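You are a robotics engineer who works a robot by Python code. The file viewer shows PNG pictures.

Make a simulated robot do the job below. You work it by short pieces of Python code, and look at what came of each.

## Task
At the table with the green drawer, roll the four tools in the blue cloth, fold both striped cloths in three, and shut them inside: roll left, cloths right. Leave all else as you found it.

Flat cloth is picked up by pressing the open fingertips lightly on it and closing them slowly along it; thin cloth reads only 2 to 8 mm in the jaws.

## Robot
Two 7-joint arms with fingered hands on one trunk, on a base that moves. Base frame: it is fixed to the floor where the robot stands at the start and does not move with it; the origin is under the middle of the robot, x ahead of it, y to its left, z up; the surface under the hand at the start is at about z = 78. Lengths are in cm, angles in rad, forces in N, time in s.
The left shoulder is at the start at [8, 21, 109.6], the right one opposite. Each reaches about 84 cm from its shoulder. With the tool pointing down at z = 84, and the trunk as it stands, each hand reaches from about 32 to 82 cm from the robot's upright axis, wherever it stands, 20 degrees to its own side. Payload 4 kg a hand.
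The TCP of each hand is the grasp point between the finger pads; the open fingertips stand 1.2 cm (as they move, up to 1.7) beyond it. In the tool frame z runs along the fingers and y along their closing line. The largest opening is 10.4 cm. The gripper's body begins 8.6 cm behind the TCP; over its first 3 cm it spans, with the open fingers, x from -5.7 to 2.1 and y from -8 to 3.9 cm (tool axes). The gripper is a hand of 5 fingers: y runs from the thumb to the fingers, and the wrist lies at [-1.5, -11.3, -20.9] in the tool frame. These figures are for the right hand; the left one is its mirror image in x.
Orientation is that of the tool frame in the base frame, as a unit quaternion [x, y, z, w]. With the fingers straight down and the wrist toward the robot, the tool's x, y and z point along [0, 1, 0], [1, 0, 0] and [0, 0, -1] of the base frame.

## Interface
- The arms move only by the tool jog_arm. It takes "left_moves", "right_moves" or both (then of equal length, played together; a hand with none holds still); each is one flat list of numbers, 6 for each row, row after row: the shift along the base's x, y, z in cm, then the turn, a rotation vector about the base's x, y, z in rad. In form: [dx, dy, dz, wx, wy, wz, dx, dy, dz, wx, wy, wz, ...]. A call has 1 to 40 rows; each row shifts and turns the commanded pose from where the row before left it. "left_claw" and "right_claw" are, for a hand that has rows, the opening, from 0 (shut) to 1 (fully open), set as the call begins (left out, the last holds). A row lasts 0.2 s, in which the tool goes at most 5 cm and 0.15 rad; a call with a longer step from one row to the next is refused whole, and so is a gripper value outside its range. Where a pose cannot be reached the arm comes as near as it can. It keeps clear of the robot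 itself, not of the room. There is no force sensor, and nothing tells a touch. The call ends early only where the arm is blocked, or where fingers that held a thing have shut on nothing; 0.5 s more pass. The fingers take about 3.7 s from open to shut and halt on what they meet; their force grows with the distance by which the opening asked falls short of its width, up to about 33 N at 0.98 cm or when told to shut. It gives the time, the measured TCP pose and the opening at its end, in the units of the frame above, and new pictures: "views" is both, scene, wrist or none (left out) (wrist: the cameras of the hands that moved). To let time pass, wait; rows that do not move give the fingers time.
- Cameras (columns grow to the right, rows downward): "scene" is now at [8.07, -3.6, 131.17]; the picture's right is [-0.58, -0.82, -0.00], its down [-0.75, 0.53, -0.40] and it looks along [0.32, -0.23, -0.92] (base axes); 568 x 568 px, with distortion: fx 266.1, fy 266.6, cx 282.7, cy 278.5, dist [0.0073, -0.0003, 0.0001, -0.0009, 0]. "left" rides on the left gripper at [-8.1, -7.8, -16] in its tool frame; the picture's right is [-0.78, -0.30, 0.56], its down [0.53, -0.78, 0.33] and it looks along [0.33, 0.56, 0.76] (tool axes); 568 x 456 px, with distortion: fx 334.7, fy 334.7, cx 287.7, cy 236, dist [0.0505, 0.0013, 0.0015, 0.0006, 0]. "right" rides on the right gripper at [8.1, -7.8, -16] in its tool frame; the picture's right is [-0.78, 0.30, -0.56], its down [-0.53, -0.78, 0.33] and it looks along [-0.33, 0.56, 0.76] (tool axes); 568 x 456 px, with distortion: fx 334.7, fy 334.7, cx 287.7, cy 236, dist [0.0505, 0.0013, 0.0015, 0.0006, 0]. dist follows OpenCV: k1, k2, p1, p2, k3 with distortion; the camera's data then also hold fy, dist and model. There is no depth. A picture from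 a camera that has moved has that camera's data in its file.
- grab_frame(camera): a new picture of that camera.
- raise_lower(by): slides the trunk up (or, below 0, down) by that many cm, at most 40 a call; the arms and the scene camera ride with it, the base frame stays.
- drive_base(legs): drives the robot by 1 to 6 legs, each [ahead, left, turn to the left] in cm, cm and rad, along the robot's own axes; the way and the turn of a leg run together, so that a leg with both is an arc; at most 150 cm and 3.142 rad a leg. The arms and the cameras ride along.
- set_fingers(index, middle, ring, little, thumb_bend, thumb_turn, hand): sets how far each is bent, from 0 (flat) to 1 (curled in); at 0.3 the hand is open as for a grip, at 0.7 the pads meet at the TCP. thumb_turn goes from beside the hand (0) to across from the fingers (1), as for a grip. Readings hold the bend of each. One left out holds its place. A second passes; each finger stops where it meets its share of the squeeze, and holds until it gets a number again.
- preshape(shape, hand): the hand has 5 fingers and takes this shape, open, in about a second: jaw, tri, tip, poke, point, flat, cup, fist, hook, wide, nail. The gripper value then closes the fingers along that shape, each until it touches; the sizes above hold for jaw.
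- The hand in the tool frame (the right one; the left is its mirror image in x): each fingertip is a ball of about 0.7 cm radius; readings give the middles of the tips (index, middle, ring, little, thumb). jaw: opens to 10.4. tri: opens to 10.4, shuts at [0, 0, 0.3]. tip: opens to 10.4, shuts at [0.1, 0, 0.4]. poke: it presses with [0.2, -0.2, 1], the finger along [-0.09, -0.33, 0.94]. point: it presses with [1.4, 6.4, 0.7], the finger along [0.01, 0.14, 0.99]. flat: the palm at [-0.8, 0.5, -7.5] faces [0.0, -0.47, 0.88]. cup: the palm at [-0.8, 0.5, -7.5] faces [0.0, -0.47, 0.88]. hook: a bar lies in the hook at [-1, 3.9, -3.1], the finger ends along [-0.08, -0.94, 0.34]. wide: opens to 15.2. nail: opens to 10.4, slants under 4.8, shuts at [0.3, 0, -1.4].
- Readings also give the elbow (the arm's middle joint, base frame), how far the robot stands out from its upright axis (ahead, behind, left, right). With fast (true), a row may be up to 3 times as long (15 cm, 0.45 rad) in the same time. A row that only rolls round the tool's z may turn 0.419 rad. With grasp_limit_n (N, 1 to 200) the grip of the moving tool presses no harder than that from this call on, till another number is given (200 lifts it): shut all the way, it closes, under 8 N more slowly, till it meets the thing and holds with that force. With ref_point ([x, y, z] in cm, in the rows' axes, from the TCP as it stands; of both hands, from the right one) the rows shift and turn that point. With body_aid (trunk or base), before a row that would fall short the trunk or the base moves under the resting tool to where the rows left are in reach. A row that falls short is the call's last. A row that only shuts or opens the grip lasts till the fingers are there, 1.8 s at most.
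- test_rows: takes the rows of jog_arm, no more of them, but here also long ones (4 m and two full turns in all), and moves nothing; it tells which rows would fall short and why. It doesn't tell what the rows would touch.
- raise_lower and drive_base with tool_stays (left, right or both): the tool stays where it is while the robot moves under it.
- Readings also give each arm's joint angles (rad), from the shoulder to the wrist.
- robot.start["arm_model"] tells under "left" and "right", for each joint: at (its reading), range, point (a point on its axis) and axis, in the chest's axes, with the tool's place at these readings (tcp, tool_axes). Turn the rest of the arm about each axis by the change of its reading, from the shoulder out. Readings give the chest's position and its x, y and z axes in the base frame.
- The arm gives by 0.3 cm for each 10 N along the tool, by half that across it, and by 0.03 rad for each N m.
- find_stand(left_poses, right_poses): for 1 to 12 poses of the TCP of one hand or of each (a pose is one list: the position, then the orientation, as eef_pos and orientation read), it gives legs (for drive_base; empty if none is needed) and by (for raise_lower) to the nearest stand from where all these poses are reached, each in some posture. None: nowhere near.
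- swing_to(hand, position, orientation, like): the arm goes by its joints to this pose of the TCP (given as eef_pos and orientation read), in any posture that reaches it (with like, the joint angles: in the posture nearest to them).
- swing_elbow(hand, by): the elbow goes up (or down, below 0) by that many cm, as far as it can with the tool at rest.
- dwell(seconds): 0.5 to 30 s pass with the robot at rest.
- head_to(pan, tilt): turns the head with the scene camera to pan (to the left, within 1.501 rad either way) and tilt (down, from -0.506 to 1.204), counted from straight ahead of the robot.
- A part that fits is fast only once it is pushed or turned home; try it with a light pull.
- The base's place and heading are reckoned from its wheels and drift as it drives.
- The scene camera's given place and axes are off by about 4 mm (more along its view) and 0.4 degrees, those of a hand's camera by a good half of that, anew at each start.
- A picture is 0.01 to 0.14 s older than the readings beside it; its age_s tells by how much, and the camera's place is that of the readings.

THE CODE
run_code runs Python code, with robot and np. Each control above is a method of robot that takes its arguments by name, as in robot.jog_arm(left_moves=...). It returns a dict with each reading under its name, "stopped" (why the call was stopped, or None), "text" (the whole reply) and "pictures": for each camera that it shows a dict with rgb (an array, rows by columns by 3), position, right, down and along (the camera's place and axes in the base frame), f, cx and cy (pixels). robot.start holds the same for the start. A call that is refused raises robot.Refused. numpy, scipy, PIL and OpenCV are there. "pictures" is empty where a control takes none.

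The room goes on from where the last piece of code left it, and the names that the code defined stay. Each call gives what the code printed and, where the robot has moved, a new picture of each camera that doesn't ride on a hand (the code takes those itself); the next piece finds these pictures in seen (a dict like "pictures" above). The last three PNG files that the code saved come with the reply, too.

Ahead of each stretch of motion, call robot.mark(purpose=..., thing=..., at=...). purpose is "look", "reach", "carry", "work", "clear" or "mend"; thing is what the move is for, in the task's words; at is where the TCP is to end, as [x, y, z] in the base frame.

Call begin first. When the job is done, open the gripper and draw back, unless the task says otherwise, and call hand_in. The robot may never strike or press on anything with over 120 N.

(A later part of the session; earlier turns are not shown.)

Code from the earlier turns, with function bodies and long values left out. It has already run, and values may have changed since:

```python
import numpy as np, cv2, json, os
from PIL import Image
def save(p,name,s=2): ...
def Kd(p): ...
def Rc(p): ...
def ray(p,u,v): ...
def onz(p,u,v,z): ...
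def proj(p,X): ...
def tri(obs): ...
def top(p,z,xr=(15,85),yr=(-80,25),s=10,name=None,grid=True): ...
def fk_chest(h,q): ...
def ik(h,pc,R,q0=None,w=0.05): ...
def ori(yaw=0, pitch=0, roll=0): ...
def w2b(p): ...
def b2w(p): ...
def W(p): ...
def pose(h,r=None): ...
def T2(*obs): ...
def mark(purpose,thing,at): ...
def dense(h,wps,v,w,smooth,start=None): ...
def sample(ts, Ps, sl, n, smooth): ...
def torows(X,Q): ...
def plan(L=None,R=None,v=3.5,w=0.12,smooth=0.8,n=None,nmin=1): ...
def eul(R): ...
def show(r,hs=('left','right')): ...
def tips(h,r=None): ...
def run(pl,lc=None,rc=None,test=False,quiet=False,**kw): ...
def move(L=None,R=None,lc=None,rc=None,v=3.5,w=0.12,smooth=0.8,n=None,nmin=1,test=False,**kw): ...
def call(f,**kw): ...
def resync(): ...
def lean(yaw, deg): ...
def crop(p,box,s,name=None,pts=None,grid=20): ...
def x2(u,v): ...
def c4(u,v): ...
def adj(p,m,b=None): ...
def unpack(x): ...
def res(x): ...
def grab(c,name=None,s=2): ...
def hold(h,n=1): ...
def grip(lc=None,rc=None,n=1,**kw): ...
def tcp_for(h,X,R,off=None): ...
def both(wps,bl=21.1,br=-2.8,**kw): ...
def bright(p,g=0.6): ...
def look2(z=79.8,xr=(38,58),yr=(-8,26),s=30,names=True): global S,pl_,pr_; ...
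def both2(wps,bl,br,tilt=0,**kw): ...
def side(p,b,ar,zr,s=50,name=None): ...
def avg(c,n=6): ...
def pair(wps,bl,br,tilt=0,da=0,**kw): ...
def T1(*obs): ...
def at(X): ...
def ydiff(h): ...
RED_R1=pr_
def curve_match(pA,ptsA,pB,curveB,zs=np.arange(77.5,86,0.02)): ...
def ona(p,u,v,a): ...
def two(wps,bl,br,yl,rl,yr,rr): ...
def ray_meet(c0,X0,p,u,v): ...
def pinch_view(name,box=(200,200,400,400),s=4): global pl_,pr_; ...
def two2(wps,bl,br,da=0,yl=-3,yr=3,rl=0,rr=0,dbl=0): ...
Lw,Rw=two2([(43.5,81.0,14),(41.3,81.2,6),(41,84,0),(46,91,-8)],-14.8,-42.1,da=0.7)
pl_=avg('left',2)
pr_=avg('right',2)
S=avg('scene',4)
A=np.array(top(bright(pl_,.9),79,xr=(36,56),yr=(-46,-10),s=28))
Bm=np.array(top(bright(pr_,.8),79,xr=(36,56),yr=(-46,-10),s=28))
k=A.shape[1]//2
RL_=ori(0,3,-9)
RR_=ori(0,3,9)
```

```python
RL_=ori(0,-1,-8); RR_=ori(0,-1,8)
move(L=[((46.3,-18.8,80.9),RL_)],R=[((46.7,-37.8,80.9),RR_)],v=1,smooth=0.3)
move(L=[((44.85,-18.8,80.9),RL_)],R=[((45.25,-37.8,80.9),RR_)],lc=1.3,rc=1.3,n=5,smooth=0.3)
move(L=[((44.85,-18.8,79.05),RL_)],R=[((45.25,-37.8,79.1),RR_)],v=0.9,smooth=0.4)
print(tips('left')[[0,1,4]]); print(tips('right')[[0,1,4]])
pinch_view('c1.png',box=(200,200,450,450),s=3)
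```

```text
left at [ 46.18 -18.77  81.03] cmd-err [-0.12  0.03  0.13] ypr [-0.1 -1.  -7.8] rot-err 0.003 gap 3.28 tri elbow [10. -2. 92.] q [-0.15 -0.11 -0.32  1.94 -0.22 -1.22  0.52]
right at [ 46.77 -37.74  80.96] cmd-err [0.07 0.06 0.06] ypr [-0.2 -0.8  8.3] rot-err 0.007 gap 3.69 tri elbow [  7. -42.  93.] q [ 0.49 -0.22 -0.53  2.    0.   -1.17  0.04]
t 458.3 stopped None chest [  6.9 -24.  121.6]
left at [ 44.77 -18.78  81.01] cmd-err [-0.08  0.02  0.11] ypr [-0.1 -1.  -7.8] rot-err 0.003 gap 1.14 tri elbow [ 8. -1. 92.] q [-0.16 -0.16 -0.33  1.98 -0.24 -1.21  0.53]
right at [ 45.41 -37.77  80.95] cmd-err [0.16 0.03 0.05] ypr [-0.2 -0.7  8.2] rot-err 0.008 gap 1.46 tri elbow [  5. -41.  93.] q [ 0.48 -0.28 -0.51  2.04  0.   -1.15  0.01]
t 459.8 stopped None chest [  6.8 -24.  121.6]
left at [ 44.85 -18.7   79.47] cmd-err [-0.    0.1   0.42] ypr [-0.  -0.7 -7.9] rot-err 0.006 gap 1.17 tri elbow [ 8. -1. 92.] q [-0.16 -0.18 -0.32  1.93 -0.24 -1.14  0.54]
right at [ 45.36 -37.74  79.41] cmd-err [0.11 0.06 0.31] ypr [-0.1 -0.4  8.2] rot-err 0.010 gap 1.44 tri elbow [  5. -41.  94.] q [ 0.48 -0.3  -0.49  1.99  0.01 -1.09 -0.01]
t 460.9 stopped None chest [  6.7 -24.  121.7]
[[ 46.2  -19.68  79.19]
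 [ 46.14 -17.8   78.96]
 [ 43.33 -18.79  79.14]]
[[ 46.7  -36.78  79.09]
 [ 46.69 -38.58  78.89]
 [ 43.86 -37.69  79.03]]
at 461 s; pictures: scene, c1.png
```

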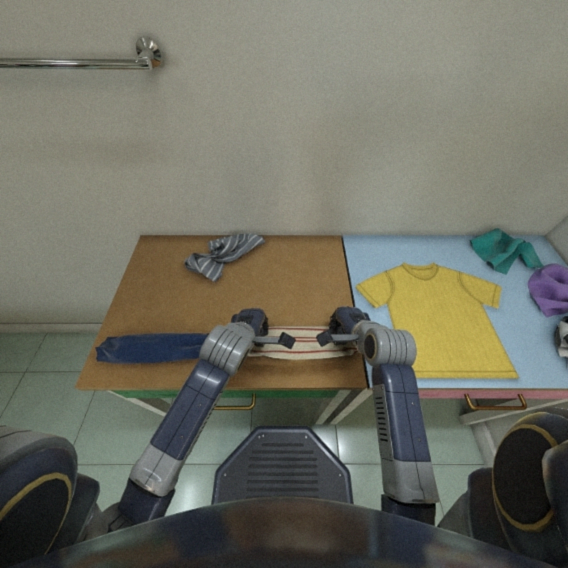

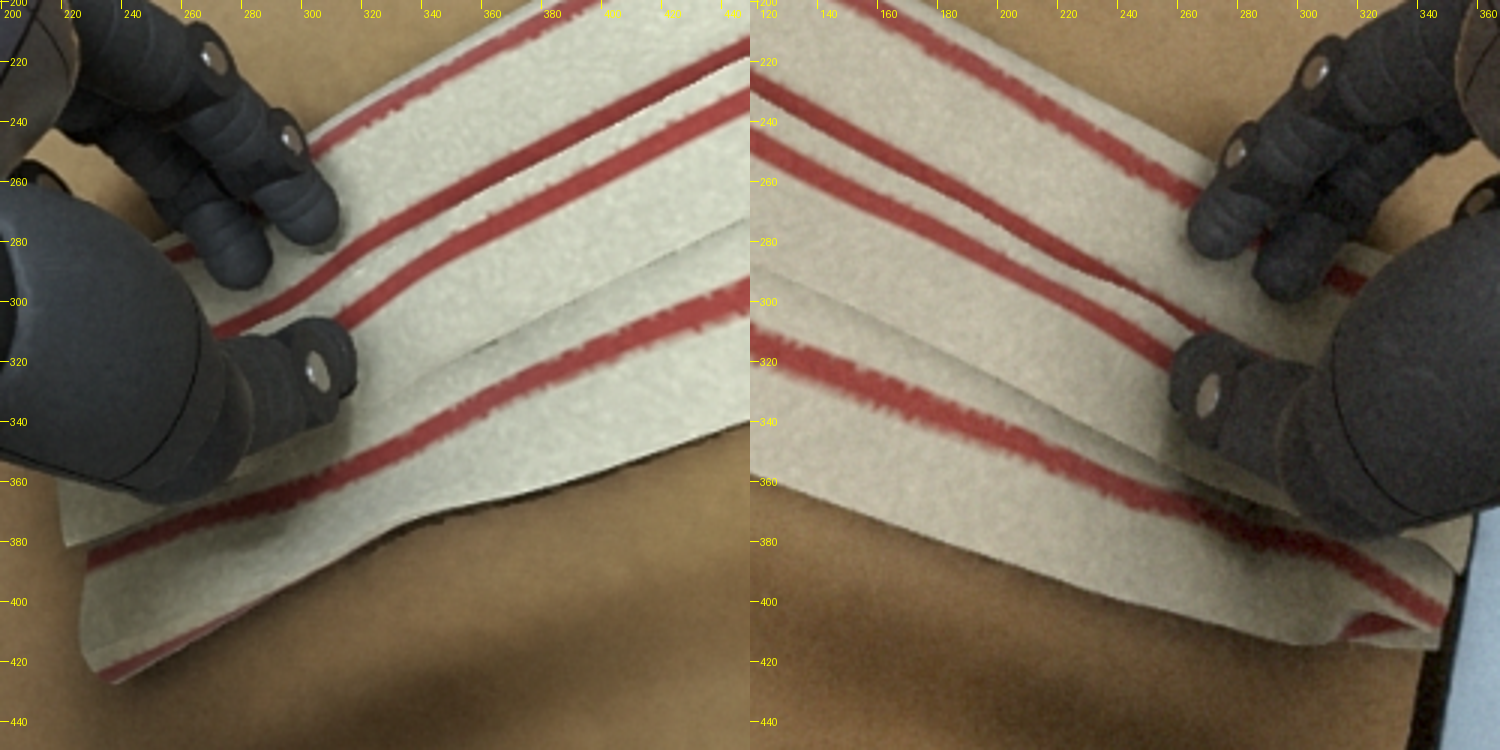

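```python
move(L=[((43.7,-18.8,79.05),RL_)],R=[((44.15,-37.8,79.1),RR_)],lc=3.5,rc=3.5,n=4,smooth=0.2)
print(tips('left')[[0,1,4]]); print(tips('right')[[0,1,4]])
pinch_view('c1.png',box=(200,200,450,450),s=3)
```

```text
left at [ 43.77 -18.71  79.4 ] cmd-err [0.07 0.09 0.35] ypr [-0.1 -0.5 -7.8] rot-err 0.009 gap 3.35 tri elbow [ 7. -1. 93.] q [-0.17 -0.22 -0.33  1.96 -0.27 -1.13  0.55]
right at [ 44.35 -37.78  79.38] cmd-err [0.2  0.02 0.28] ypr [-0.1 -0.4  8.1] rot-err 0.012 gap 3.17 tri elbow [  4. -40.  94.] q [ 0.48 -0.35 -0.47  2.02  0.01 -1.07 -0.04]
t 462.2 stopped None chest [  6.8 -24.  121.6]
[[ 45.69 -19.47  79.2 ]
 [ 46.19 -17.95  78.96]
 [ 41.96 -18.81  79.33]]
[[ 46.46 -36.87  79.03]
 [ 46.86 -38.7   79.02]
 [ 42.7  -37.61  79.1 ]]
at 463 s; pictures: scene, c1.png
```

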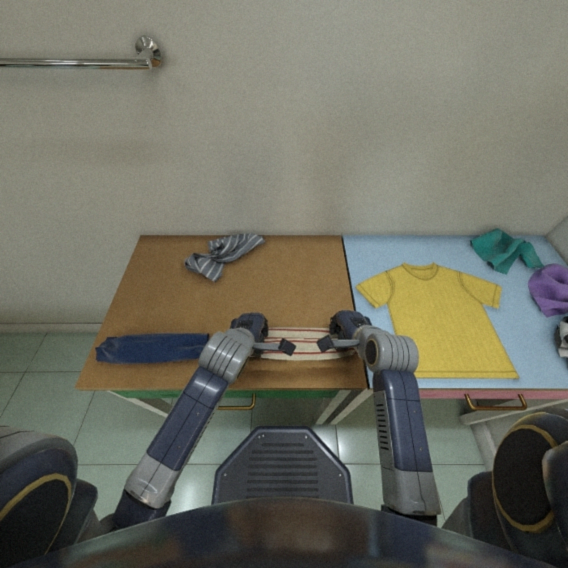

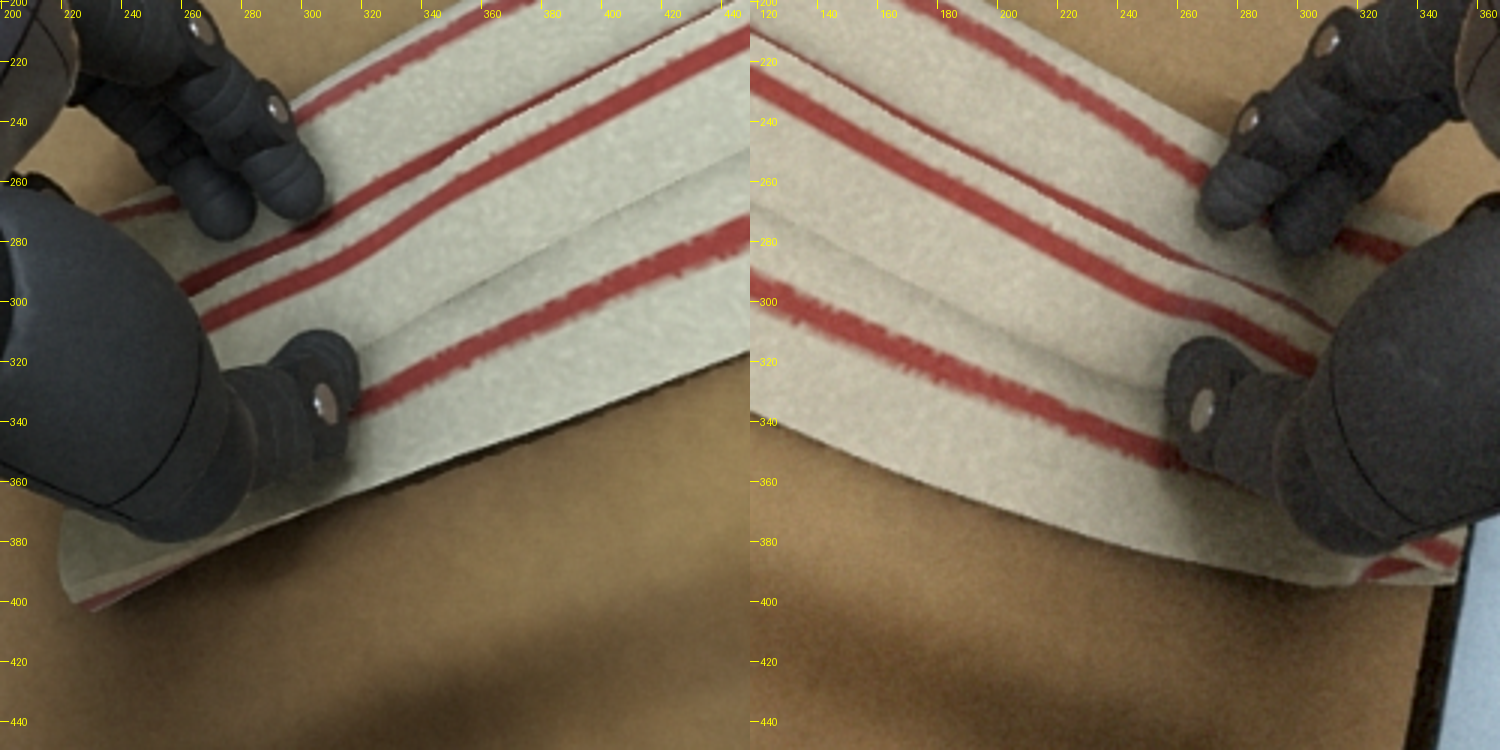

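```python
mark('reach','grey striped cloth',(62,3,92))
Lw=[((44,-18.6,83),ori(0,-2,-6)),((52,-8,90),ori(-3,0,-2)),((63,3,92),ori(-10,5,0))]
Rw=[((44.4,-37.9,83),ori(0,-2,6)),((53,-33,90),ori(8,2,3)),((64,-24,92),ori(22,8,4))]
move(L=Lw,R=Rw,lc=2.2,rc=2.2,v=3.5)
pl_=avg('left',8); pr_=avg('right',8); S=avg('scene',8); G_L0,G_R0,G_S0=pl_,pr_,S
save(bright(pl_,.8),'left.png'); save(bright(pr_,.75),'right.png')
top(bright(S,.8),79,xr=(32,86),yr=(-48,14),s=16,name='tl.png')
```

```text
STOPPED time: 464.1
left_eef_pos: [41.5, -28.05, 87.24]
left_orientation: [0.827, 0.561, -0.031, 0.013]
left_finger_gap: 2.18
left_shape: tri
left_bend: [0.61, 0.61, 0.95, 0.96, 0.61, 1.0]
left_fingertips: [[-0.71, 1.8, 0.38], [0.88, 1.91, 0.39], [2.45, -0.74, -5.58], [3.73, -0.74, -6.2], [-0.04, -1.92, 0.26]]
left_joint angles: [-0.052, 0.014, -0.206, 2.075, -0.08, -1.457, 0.234]
left_elbow: [11.6, -6.9, 91.6]
right_eef_pos: [34.8, -49.68, 87.31]
right_orientation: [0.792, 0.609, 0.032, -0.019]
right_finger_gap: 2.26
right_shape: tri
right_bend: [0.61, 0.61, 0.95, 0.96, 0.61, 1.0]
right_fingertips: [[0.87, 1.79, 0.4], [-0.94, 1.92, 0.37], [-2.49, -0.67, -5.63], [-3.57, -0.91, -6.18], [0.01, -1.89, 0.24]]
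right_joint angles: [0.394, 0.051, -0.67, 2.042, -0.031, -1.426, 0.215]
right_elbow: [-2.4, -48.2, 91.6]
left joints allow a turn about the tool's z of: [4.014, -1.047]
right joints allow a turn about the tool's z of: [1.047, -3.84]
trunk travel left (down, up): [-59.1, 24.9]
robot x, y, heading: [-1.72, -24.68, -0.348]
stands out: [49.0, 27.0, 28.0, 30.0]
chest position: [-1.72, -24.94, 121.64]
chest axes: [[0.9397, -0.3419, -0.0011], [0.3419, 0.9397, 0.0], [0.001, -0.0004, 1.0]]
head pan, tilt: [0.002, 0.951]
stopped in row 5 (left hand): the held thing left the tool; the commanded pose is now the measured one
left at [ 48.55 -12.31  87.24] cmd-err [-14.45 -15.31  -4.76] ypr [-1.8 -0.8 -3.8] rot-err 0.184 gap 2.18 tri elbow [13. -3. 92.] q [-0.05  0.01 -0.21  2.08 -0.08 -1.46  0.23]
right at [ 49.59 -34.93  87.31] cmd-err [-14.41 -10.93  -4.69] ypr [5.  0.5 4.2] rot-err 0.316 gap 2.26 tri elbow [ 14. -46.  92.] q [ 0.39  0.05 -0.67  2.04 -0.03 -1.43  0.22]
t 464.1 stopped stopped in row 5 (left hand): the held thing left the tool; the commanded pose is now the measured one chest [  6.8 -24.  121.6]
at 464 s; pictures: scene, left.png, right.png, tl.png
```

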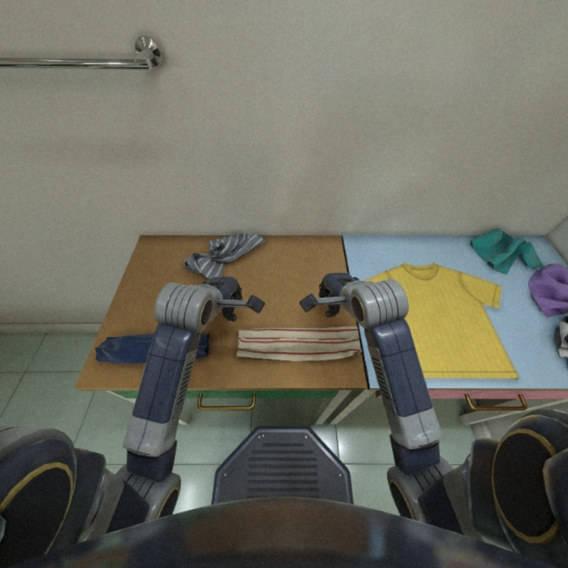

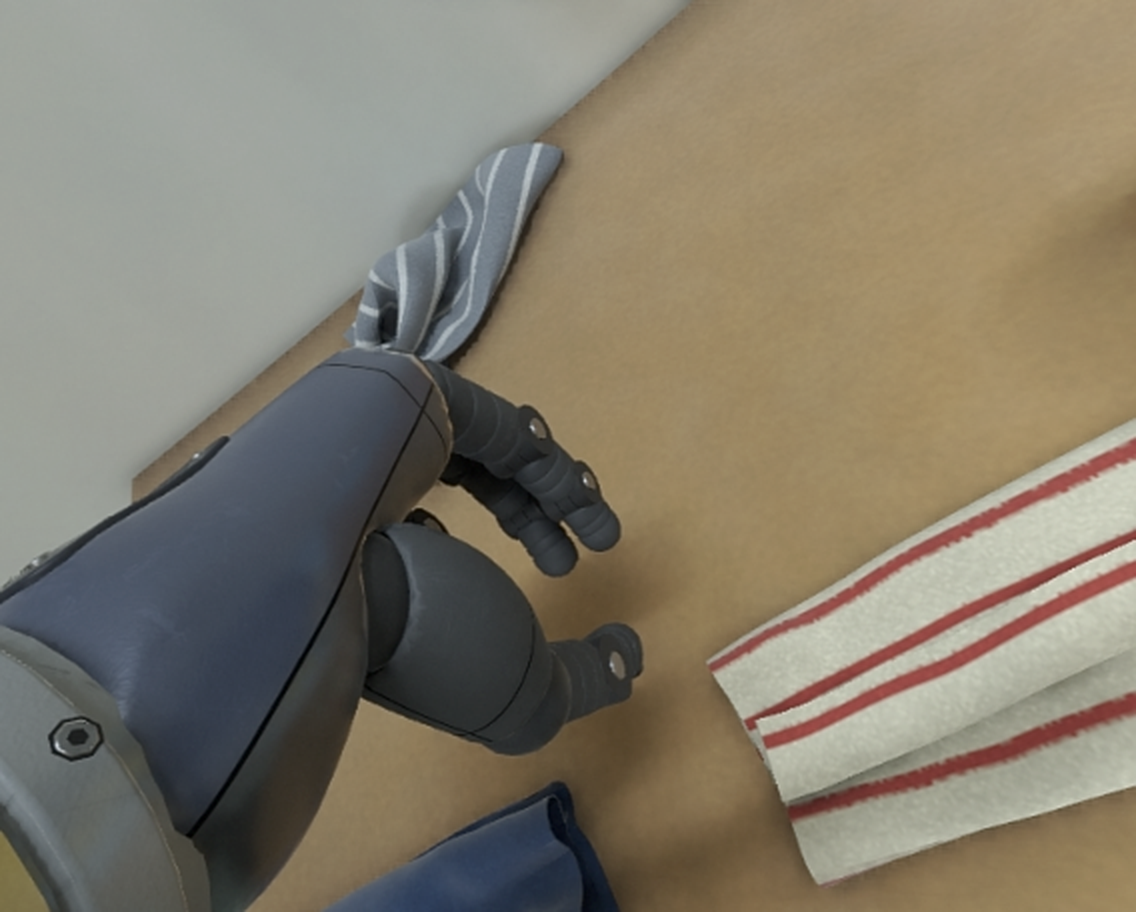

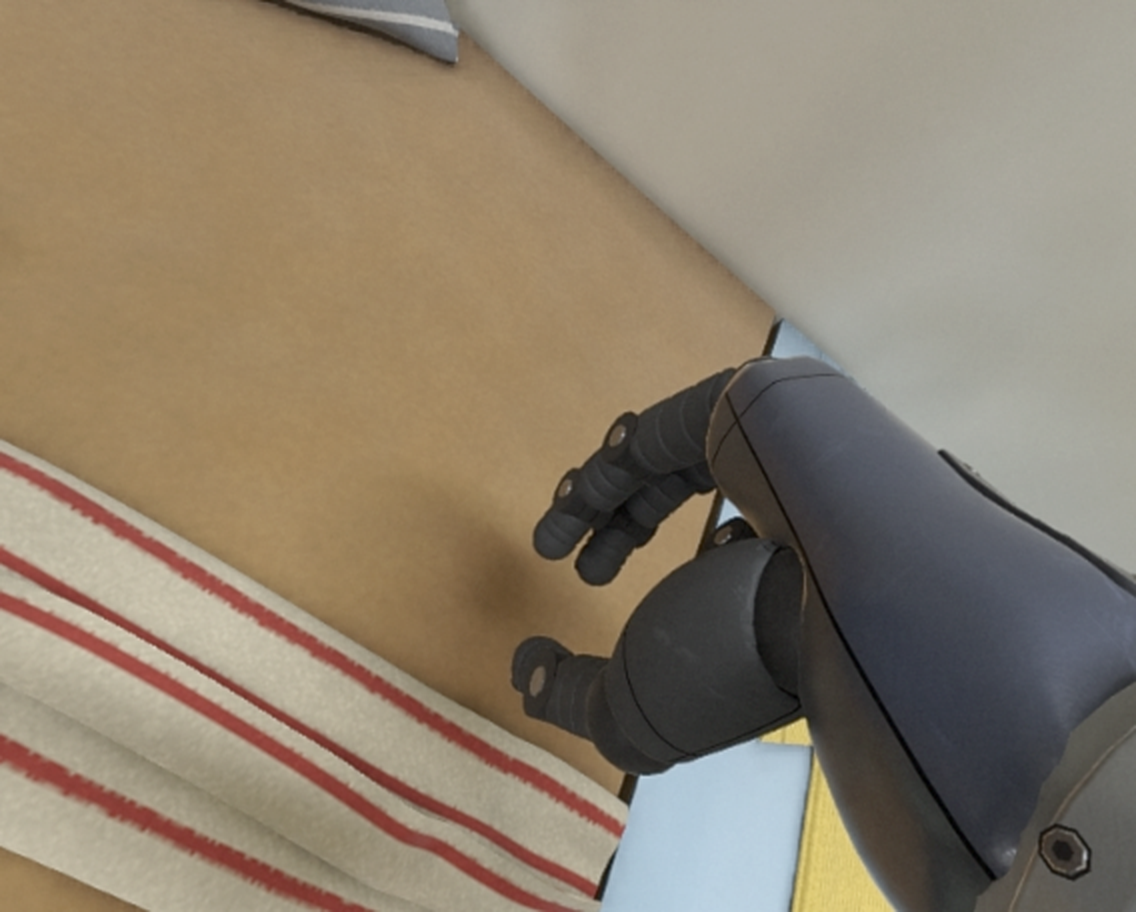

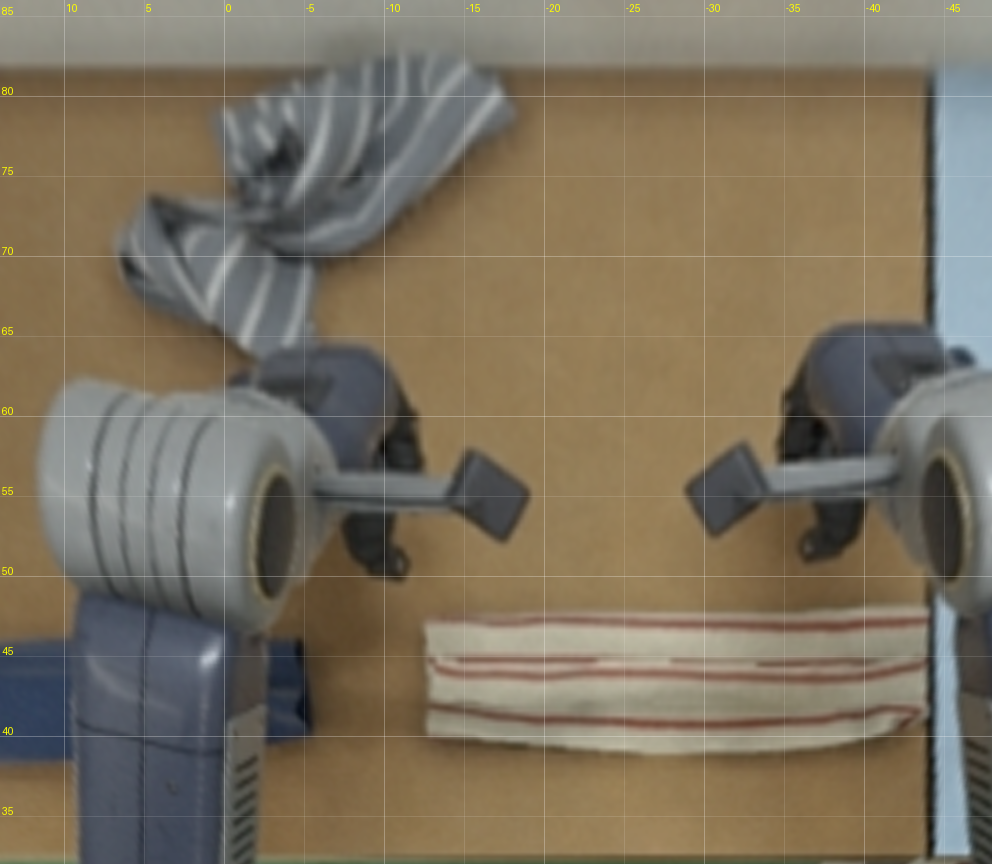

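```python
move(L=[((63,4,91),ori(-10,5,0))],R=[((66,-23,90),ori(24,8,4))],v=3.5)
pl_=avg('left',8); pr_=avg('right',8); S=avg('scene',8); G_L0,G_R0,G_S0=pl_,pr_,S
save(bright(pl_,.8),'left.png'); save(bright(pr_,.75),'right.png')
```

```text
left at [63.05  4.03 90.95] cmd-err [ 0.05  0.03 -0.05] ypr [-9.8  5.1 -0.2] rot-err 0.005 gap 2.18 tri elbow [26.  0. 94.] q [ 0.28  0.48  0.03  1.62  0.3  -1.43 -0.41]
right at [ 66.07 -23.01  89.97] cmd-err [ 0.07 -0.01 -0.03] ypr [23.9  7.9  4.1] rot-err 0.002 gap 2.26 tri elbow [ 32. -48.  97.] q [ 0.09  0.67 -0.66  1.39  0.33 -1.14  0.22]
t 466.8 stopped None chest [  7.  -24.  121.6]
at 467 s; pictures: scene, left.png, right.png
```

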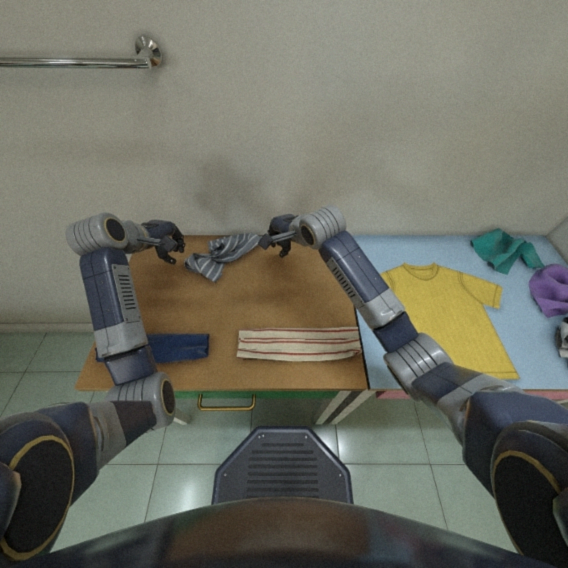

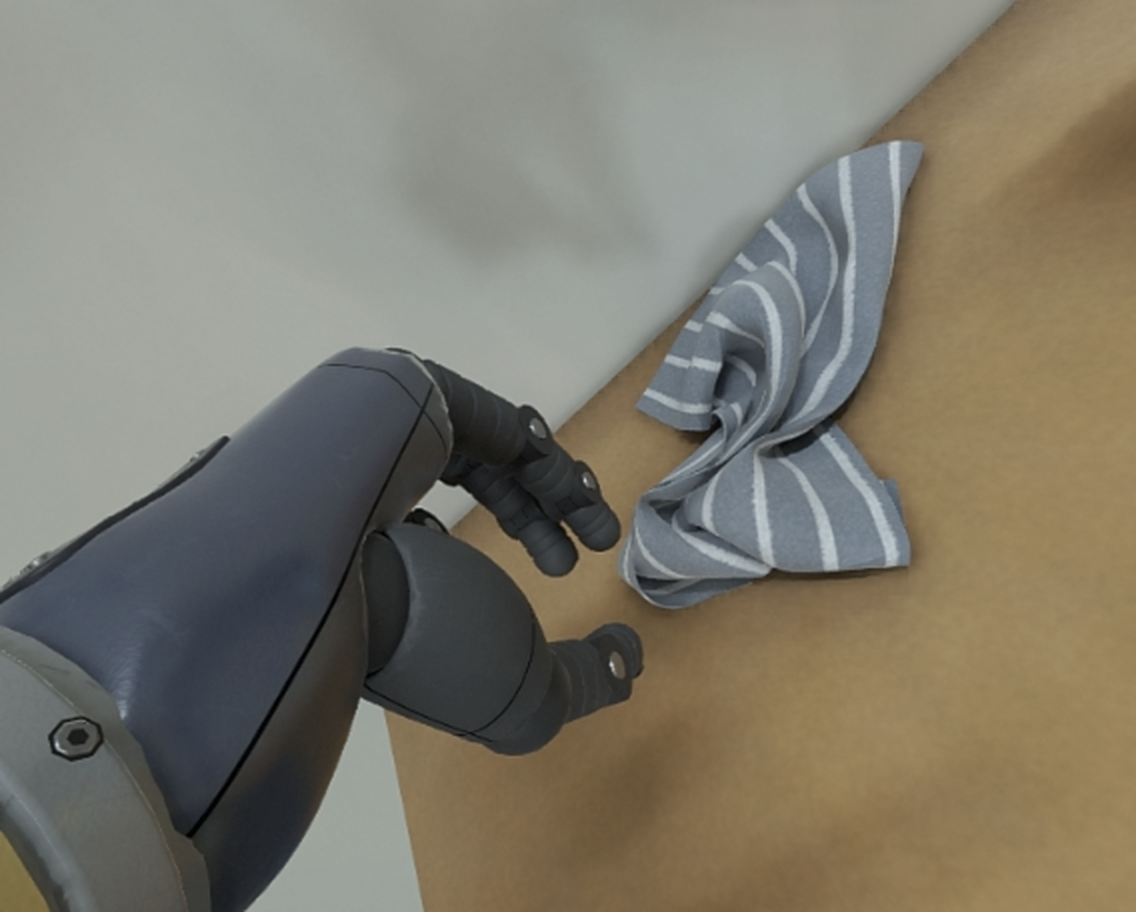

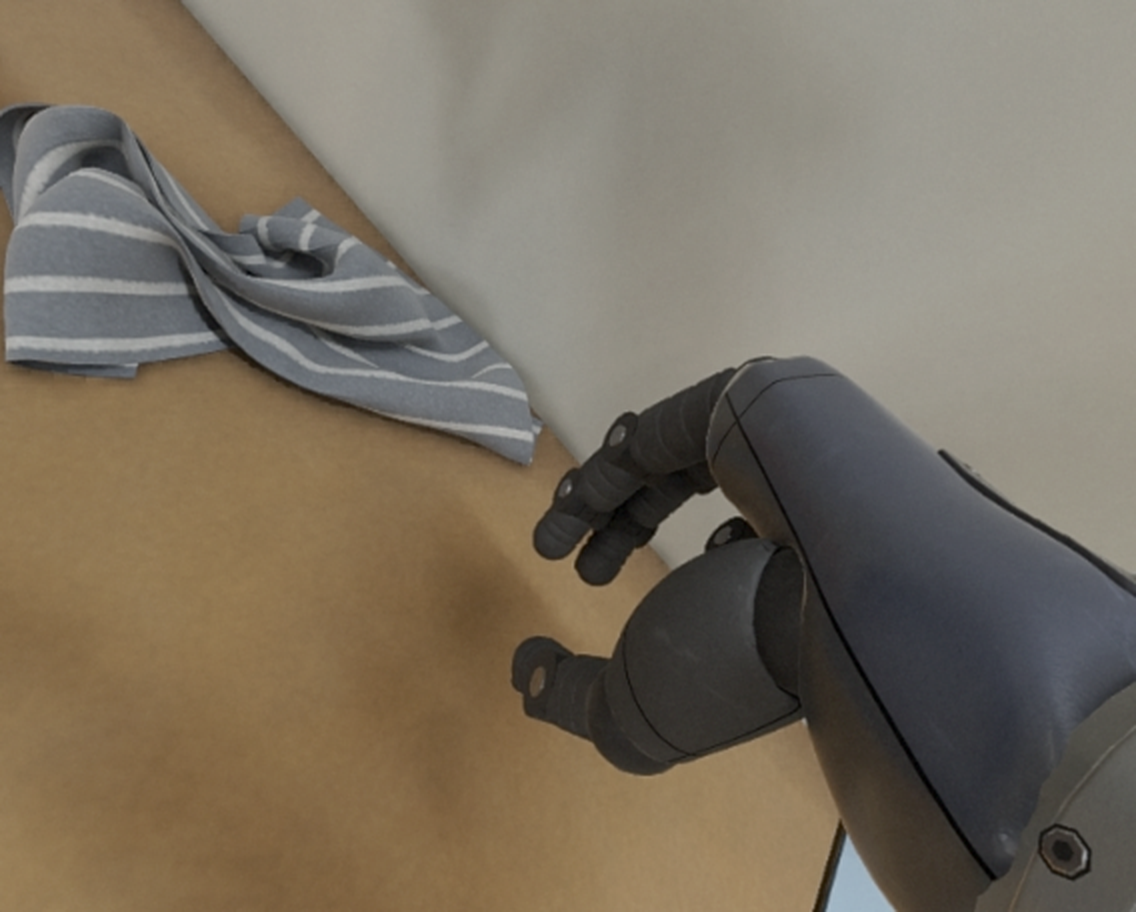

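```python
crop(bright(G_L0,.8),(300,60,475,315),4,'c1.png',grid=20)
crop(bright(G_R0,.75),(0,40,285,245),4,'c2.png',grid=20)
crop(bright(RED_R1,.75),(120,0,210,85),9,'c3.png',grid=10)
print('farleft',T1((G_L0,*x2(637,406)),(G_R0,*x2(299,196))))
print('right',T1((G_L0,*x2(925,146)),(G_R0,*x2(531,465)),(RED_R1,*x2(340,144))))
print('right2',T1((G_R0,*x2(543,426)),(RED_R1,*x2(379,110))))
print('near',T1((G_L0,*x2(910,565)),(G_R0,*x2(6,362))))
print('near2',T1((G_L0,*x2(896,479)),(G_R0,*x2(134,379))))
```

```text
farleft (array([79.25,  1.07, 78.56]), [[-0.4, -0.5], [-0.5, 0.4]])
right (array([ 79.36, -18.3 ,  78.32]), [[-0.1, -0.2], [-0.4, 0.4], [0.3, -0.3]])
right2 (array([ 82.44, -16.87,  78.27]), [[0.7, -0.7], [-0.8, 0.8]])
near (array([62.82, -3.64, 78.47]), [[-0.4, -0.4], [-0.6, 0.3]])
near2 (array([66.05, -5.69, 78.22]), [[0.2, 0.2], [0.2, -0.2]])
at 467 s; pictures: c1.png, c2.png, c3.png
```

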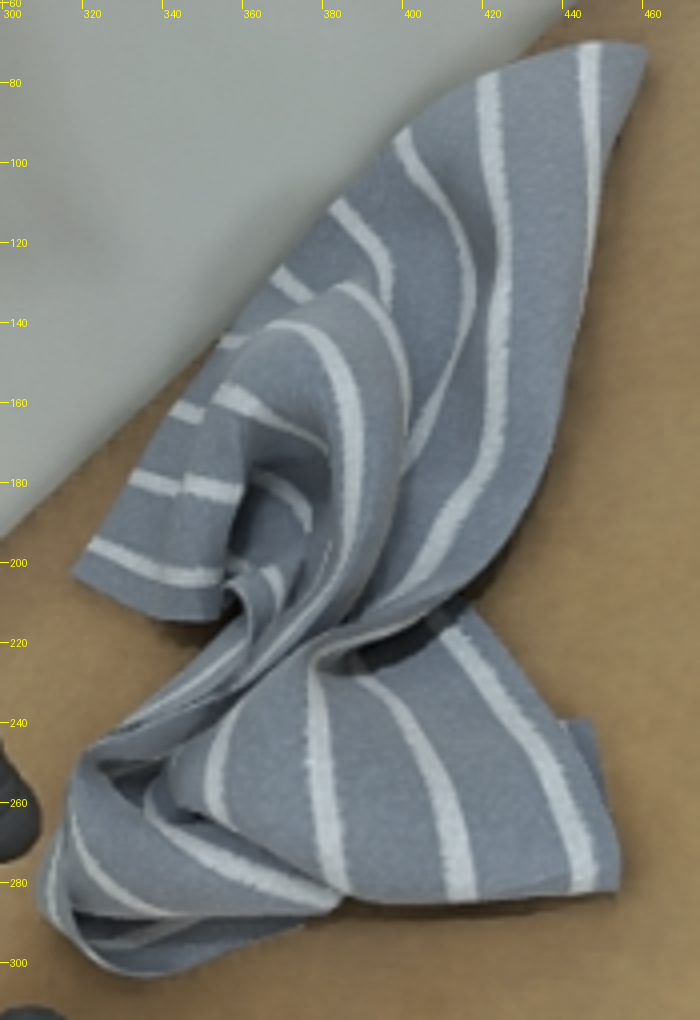

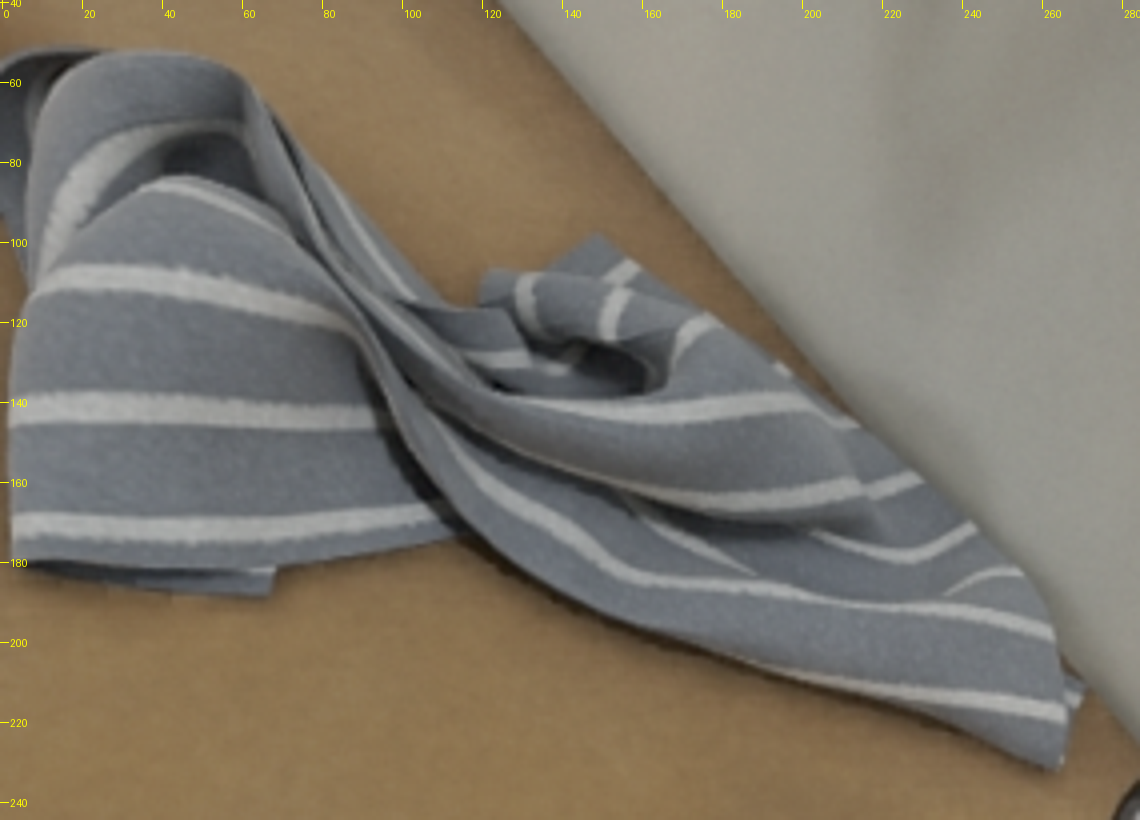

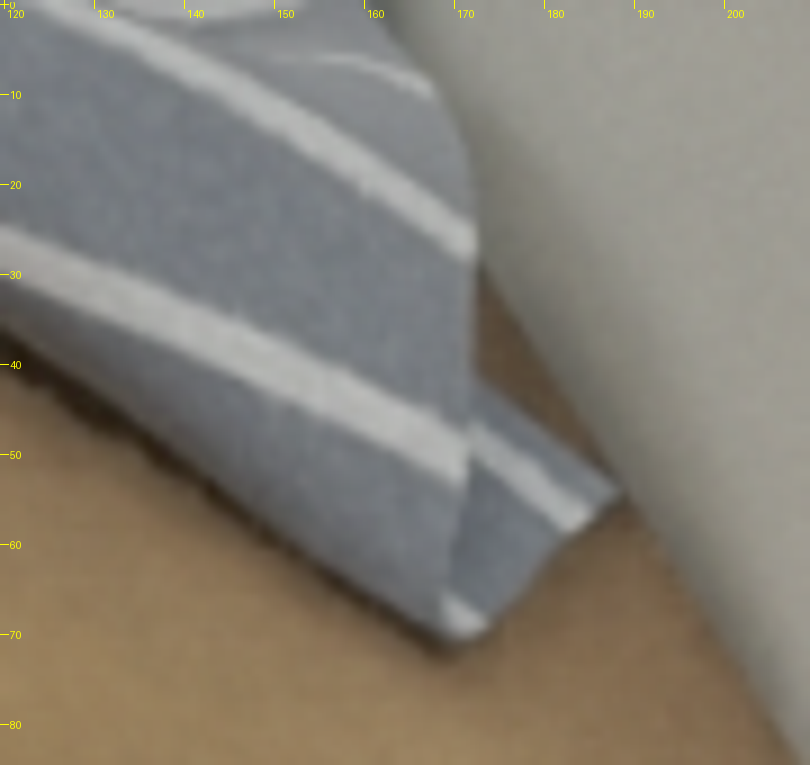

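```python
top(bright(G_L0,.75),78.4,xr=(70,85),yr=(-10,6),s=60,name='c1.png')
print(T1((G_L0,352,214),(G_R0,120,107)), T1((G_L0,344,182),(G_R0,153,112)),T1((G_L0,355,157),(G_R0,176,119)))
# wall: foot line seen beside the table, and table's far edge
for (u,v) in [(600,392),(680,325),(900,112),(1000,12)]: print(onz(G_L0,*x2(u,v),78.0))
```

```text
(array([73.45, -1.11, 80.52]), [[-2.4, -2.7], [-3.1, 2.3]]) (array([76.16, -2.6 , 81.16]), [[0.7, 0.7], [0.7, -0.7]]) (array([76.44, -4.93, 82.55]), [[0.2, 0.2], [0.2, -0.2]])
[82.73503573  2.43649249 78.        ]
[82.26498395 -3.80323556 78.        ]
[ 82.77871313 -19.54733147  78.        ]
[ 83.14410212 -25.73124482  78.        ]
at 467 s; pictures: c1.png
```

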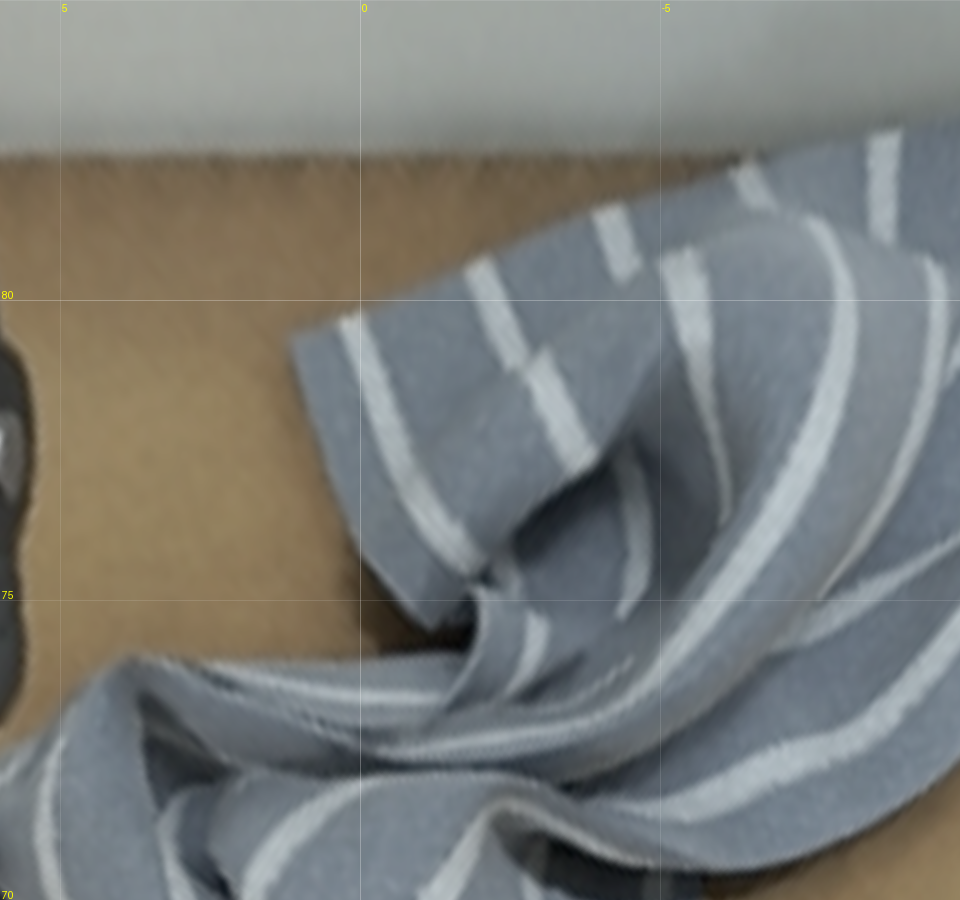

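```python
print(pose('left'), pose('right'))
```

```text
(array([63.04933823,  4.03130851, 90.95      ]), array([[ 0.17039176,  0.98155287,  0.08672147],
       [ 0.98537209, -0.16946962, -0.01794131],
       [-0.00291369,  0.08850997, -0.99607103]])) (array([ 66.06805484, -23.00732774,  89.97      ]), array([[-0.40458706,  0.9092823 ,  0.09754486],
       [ 0.91169322,  0.39269469,  0.12085672],
       [ 0.07158753,  0.13782805, -0.98786571]]))
at 467 s; pictures: none, as the robot has not moved
```

```python
S=avg('scene',4); pl_=avg('left',4); pr_=avg('right',4)
save(S,'scene.png'); save(bright(pl_,.8),'left.png'); save(bright(pr_,.8),'right.png')
```

```text
at 467 s; pictures: scene.png, left.png, right.png
```

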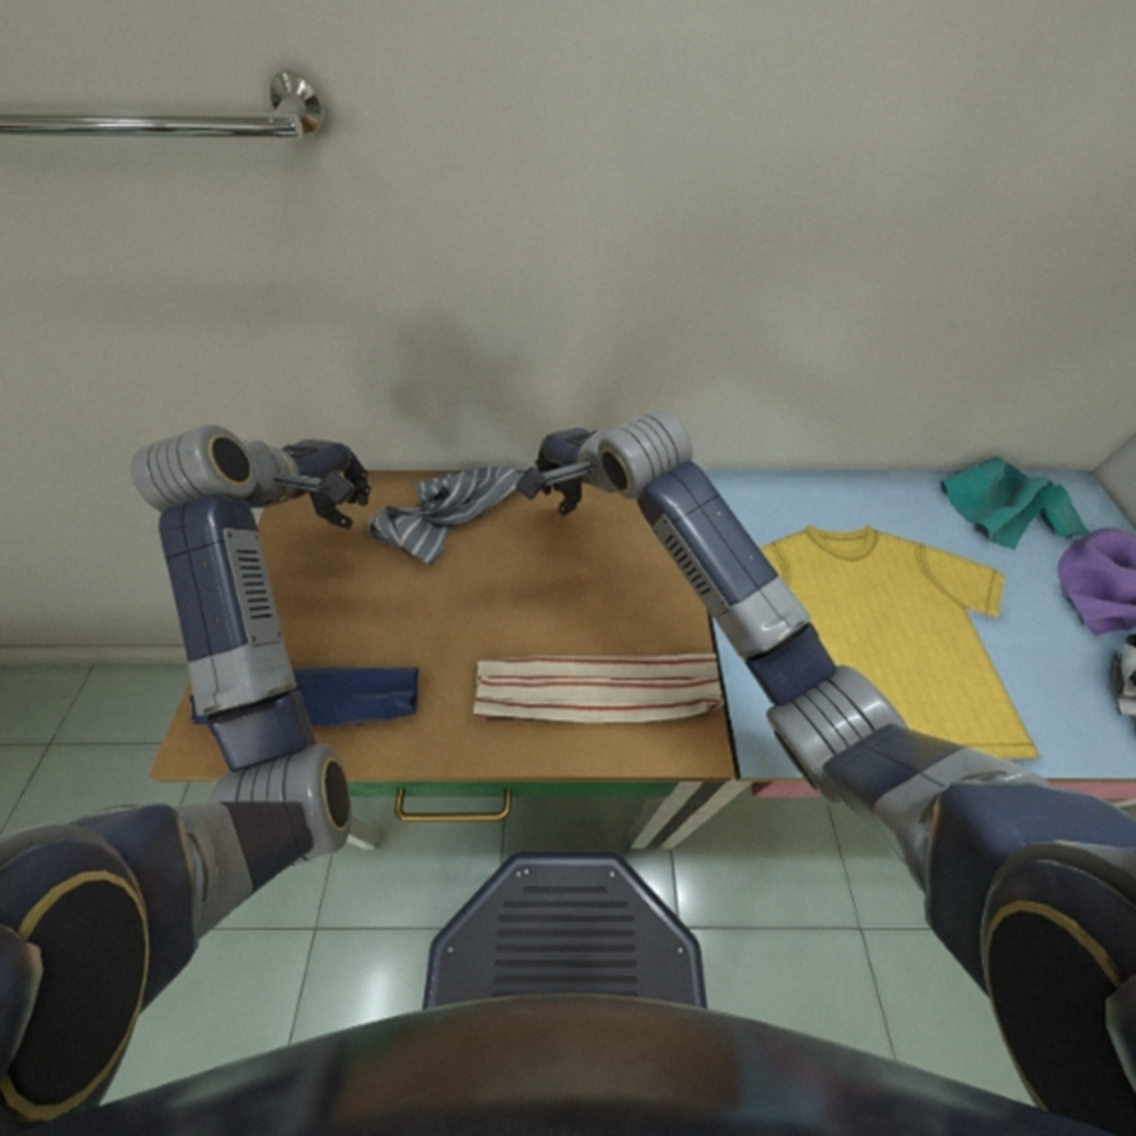

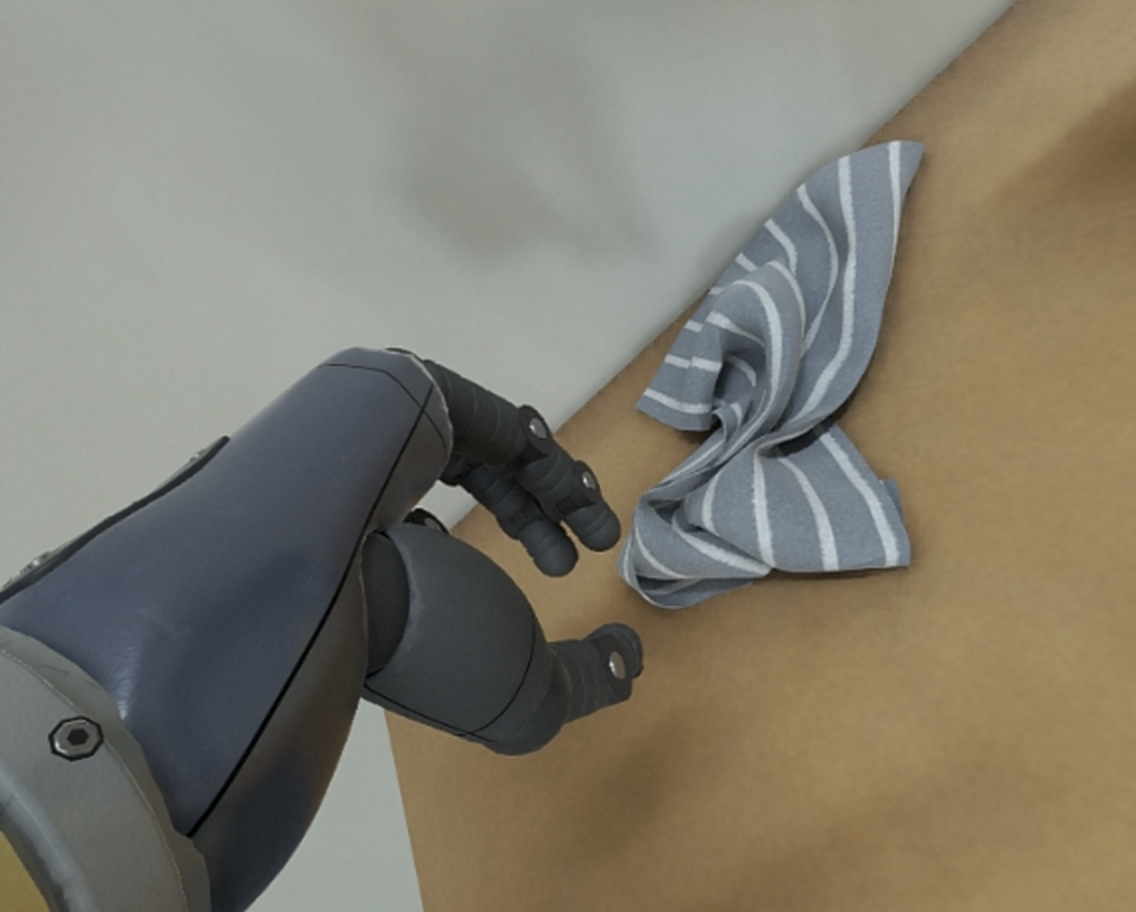

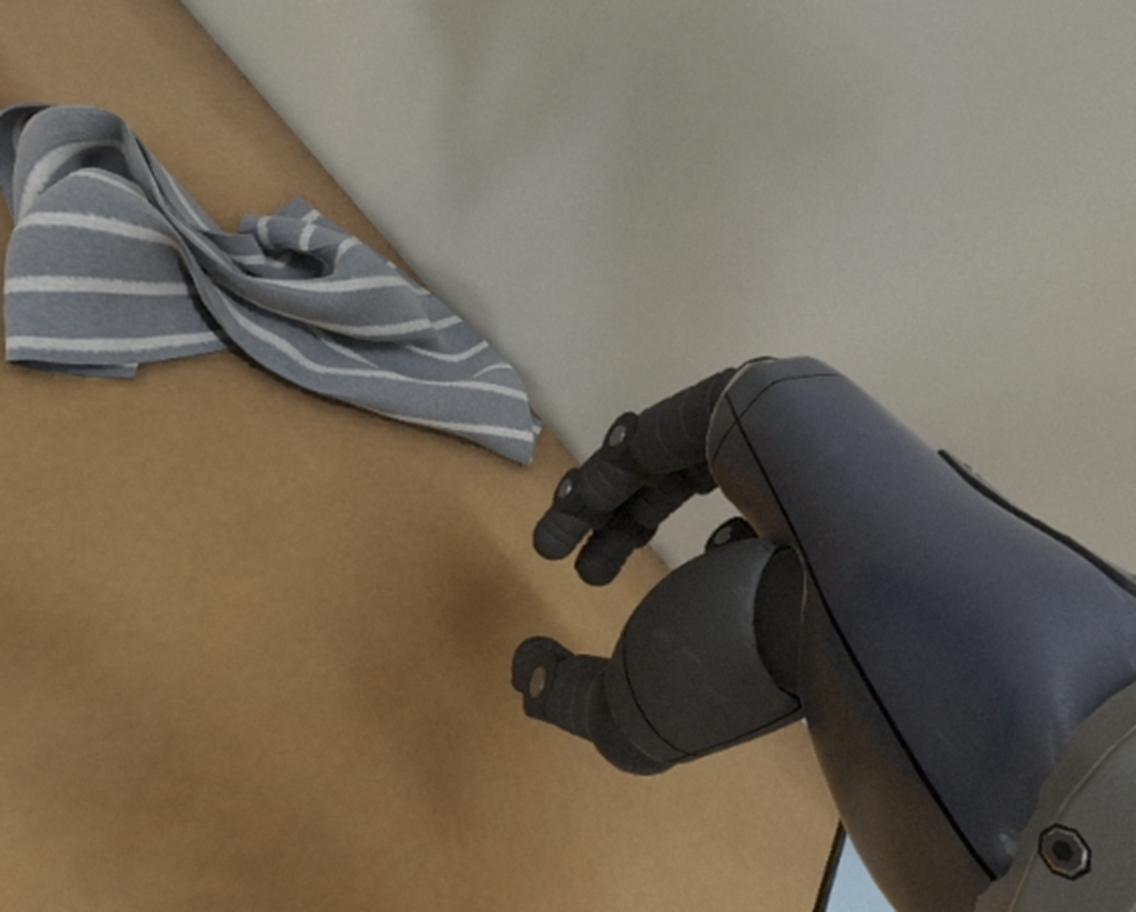

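```python
top(bright(pl_,.8),78.5,xr=(60,85),yr=(-21,9),s=36,name='tl.png')
crop(bright(pl_,.8),(300,140,420,260),9,'c1.png',grid=10)
crop(bright(pr_,.8),(90,80,210,170),9,'c2.png',grid=10)
```

```text
at 467 s; pictures: tl.png, c1.png, c2.png
```

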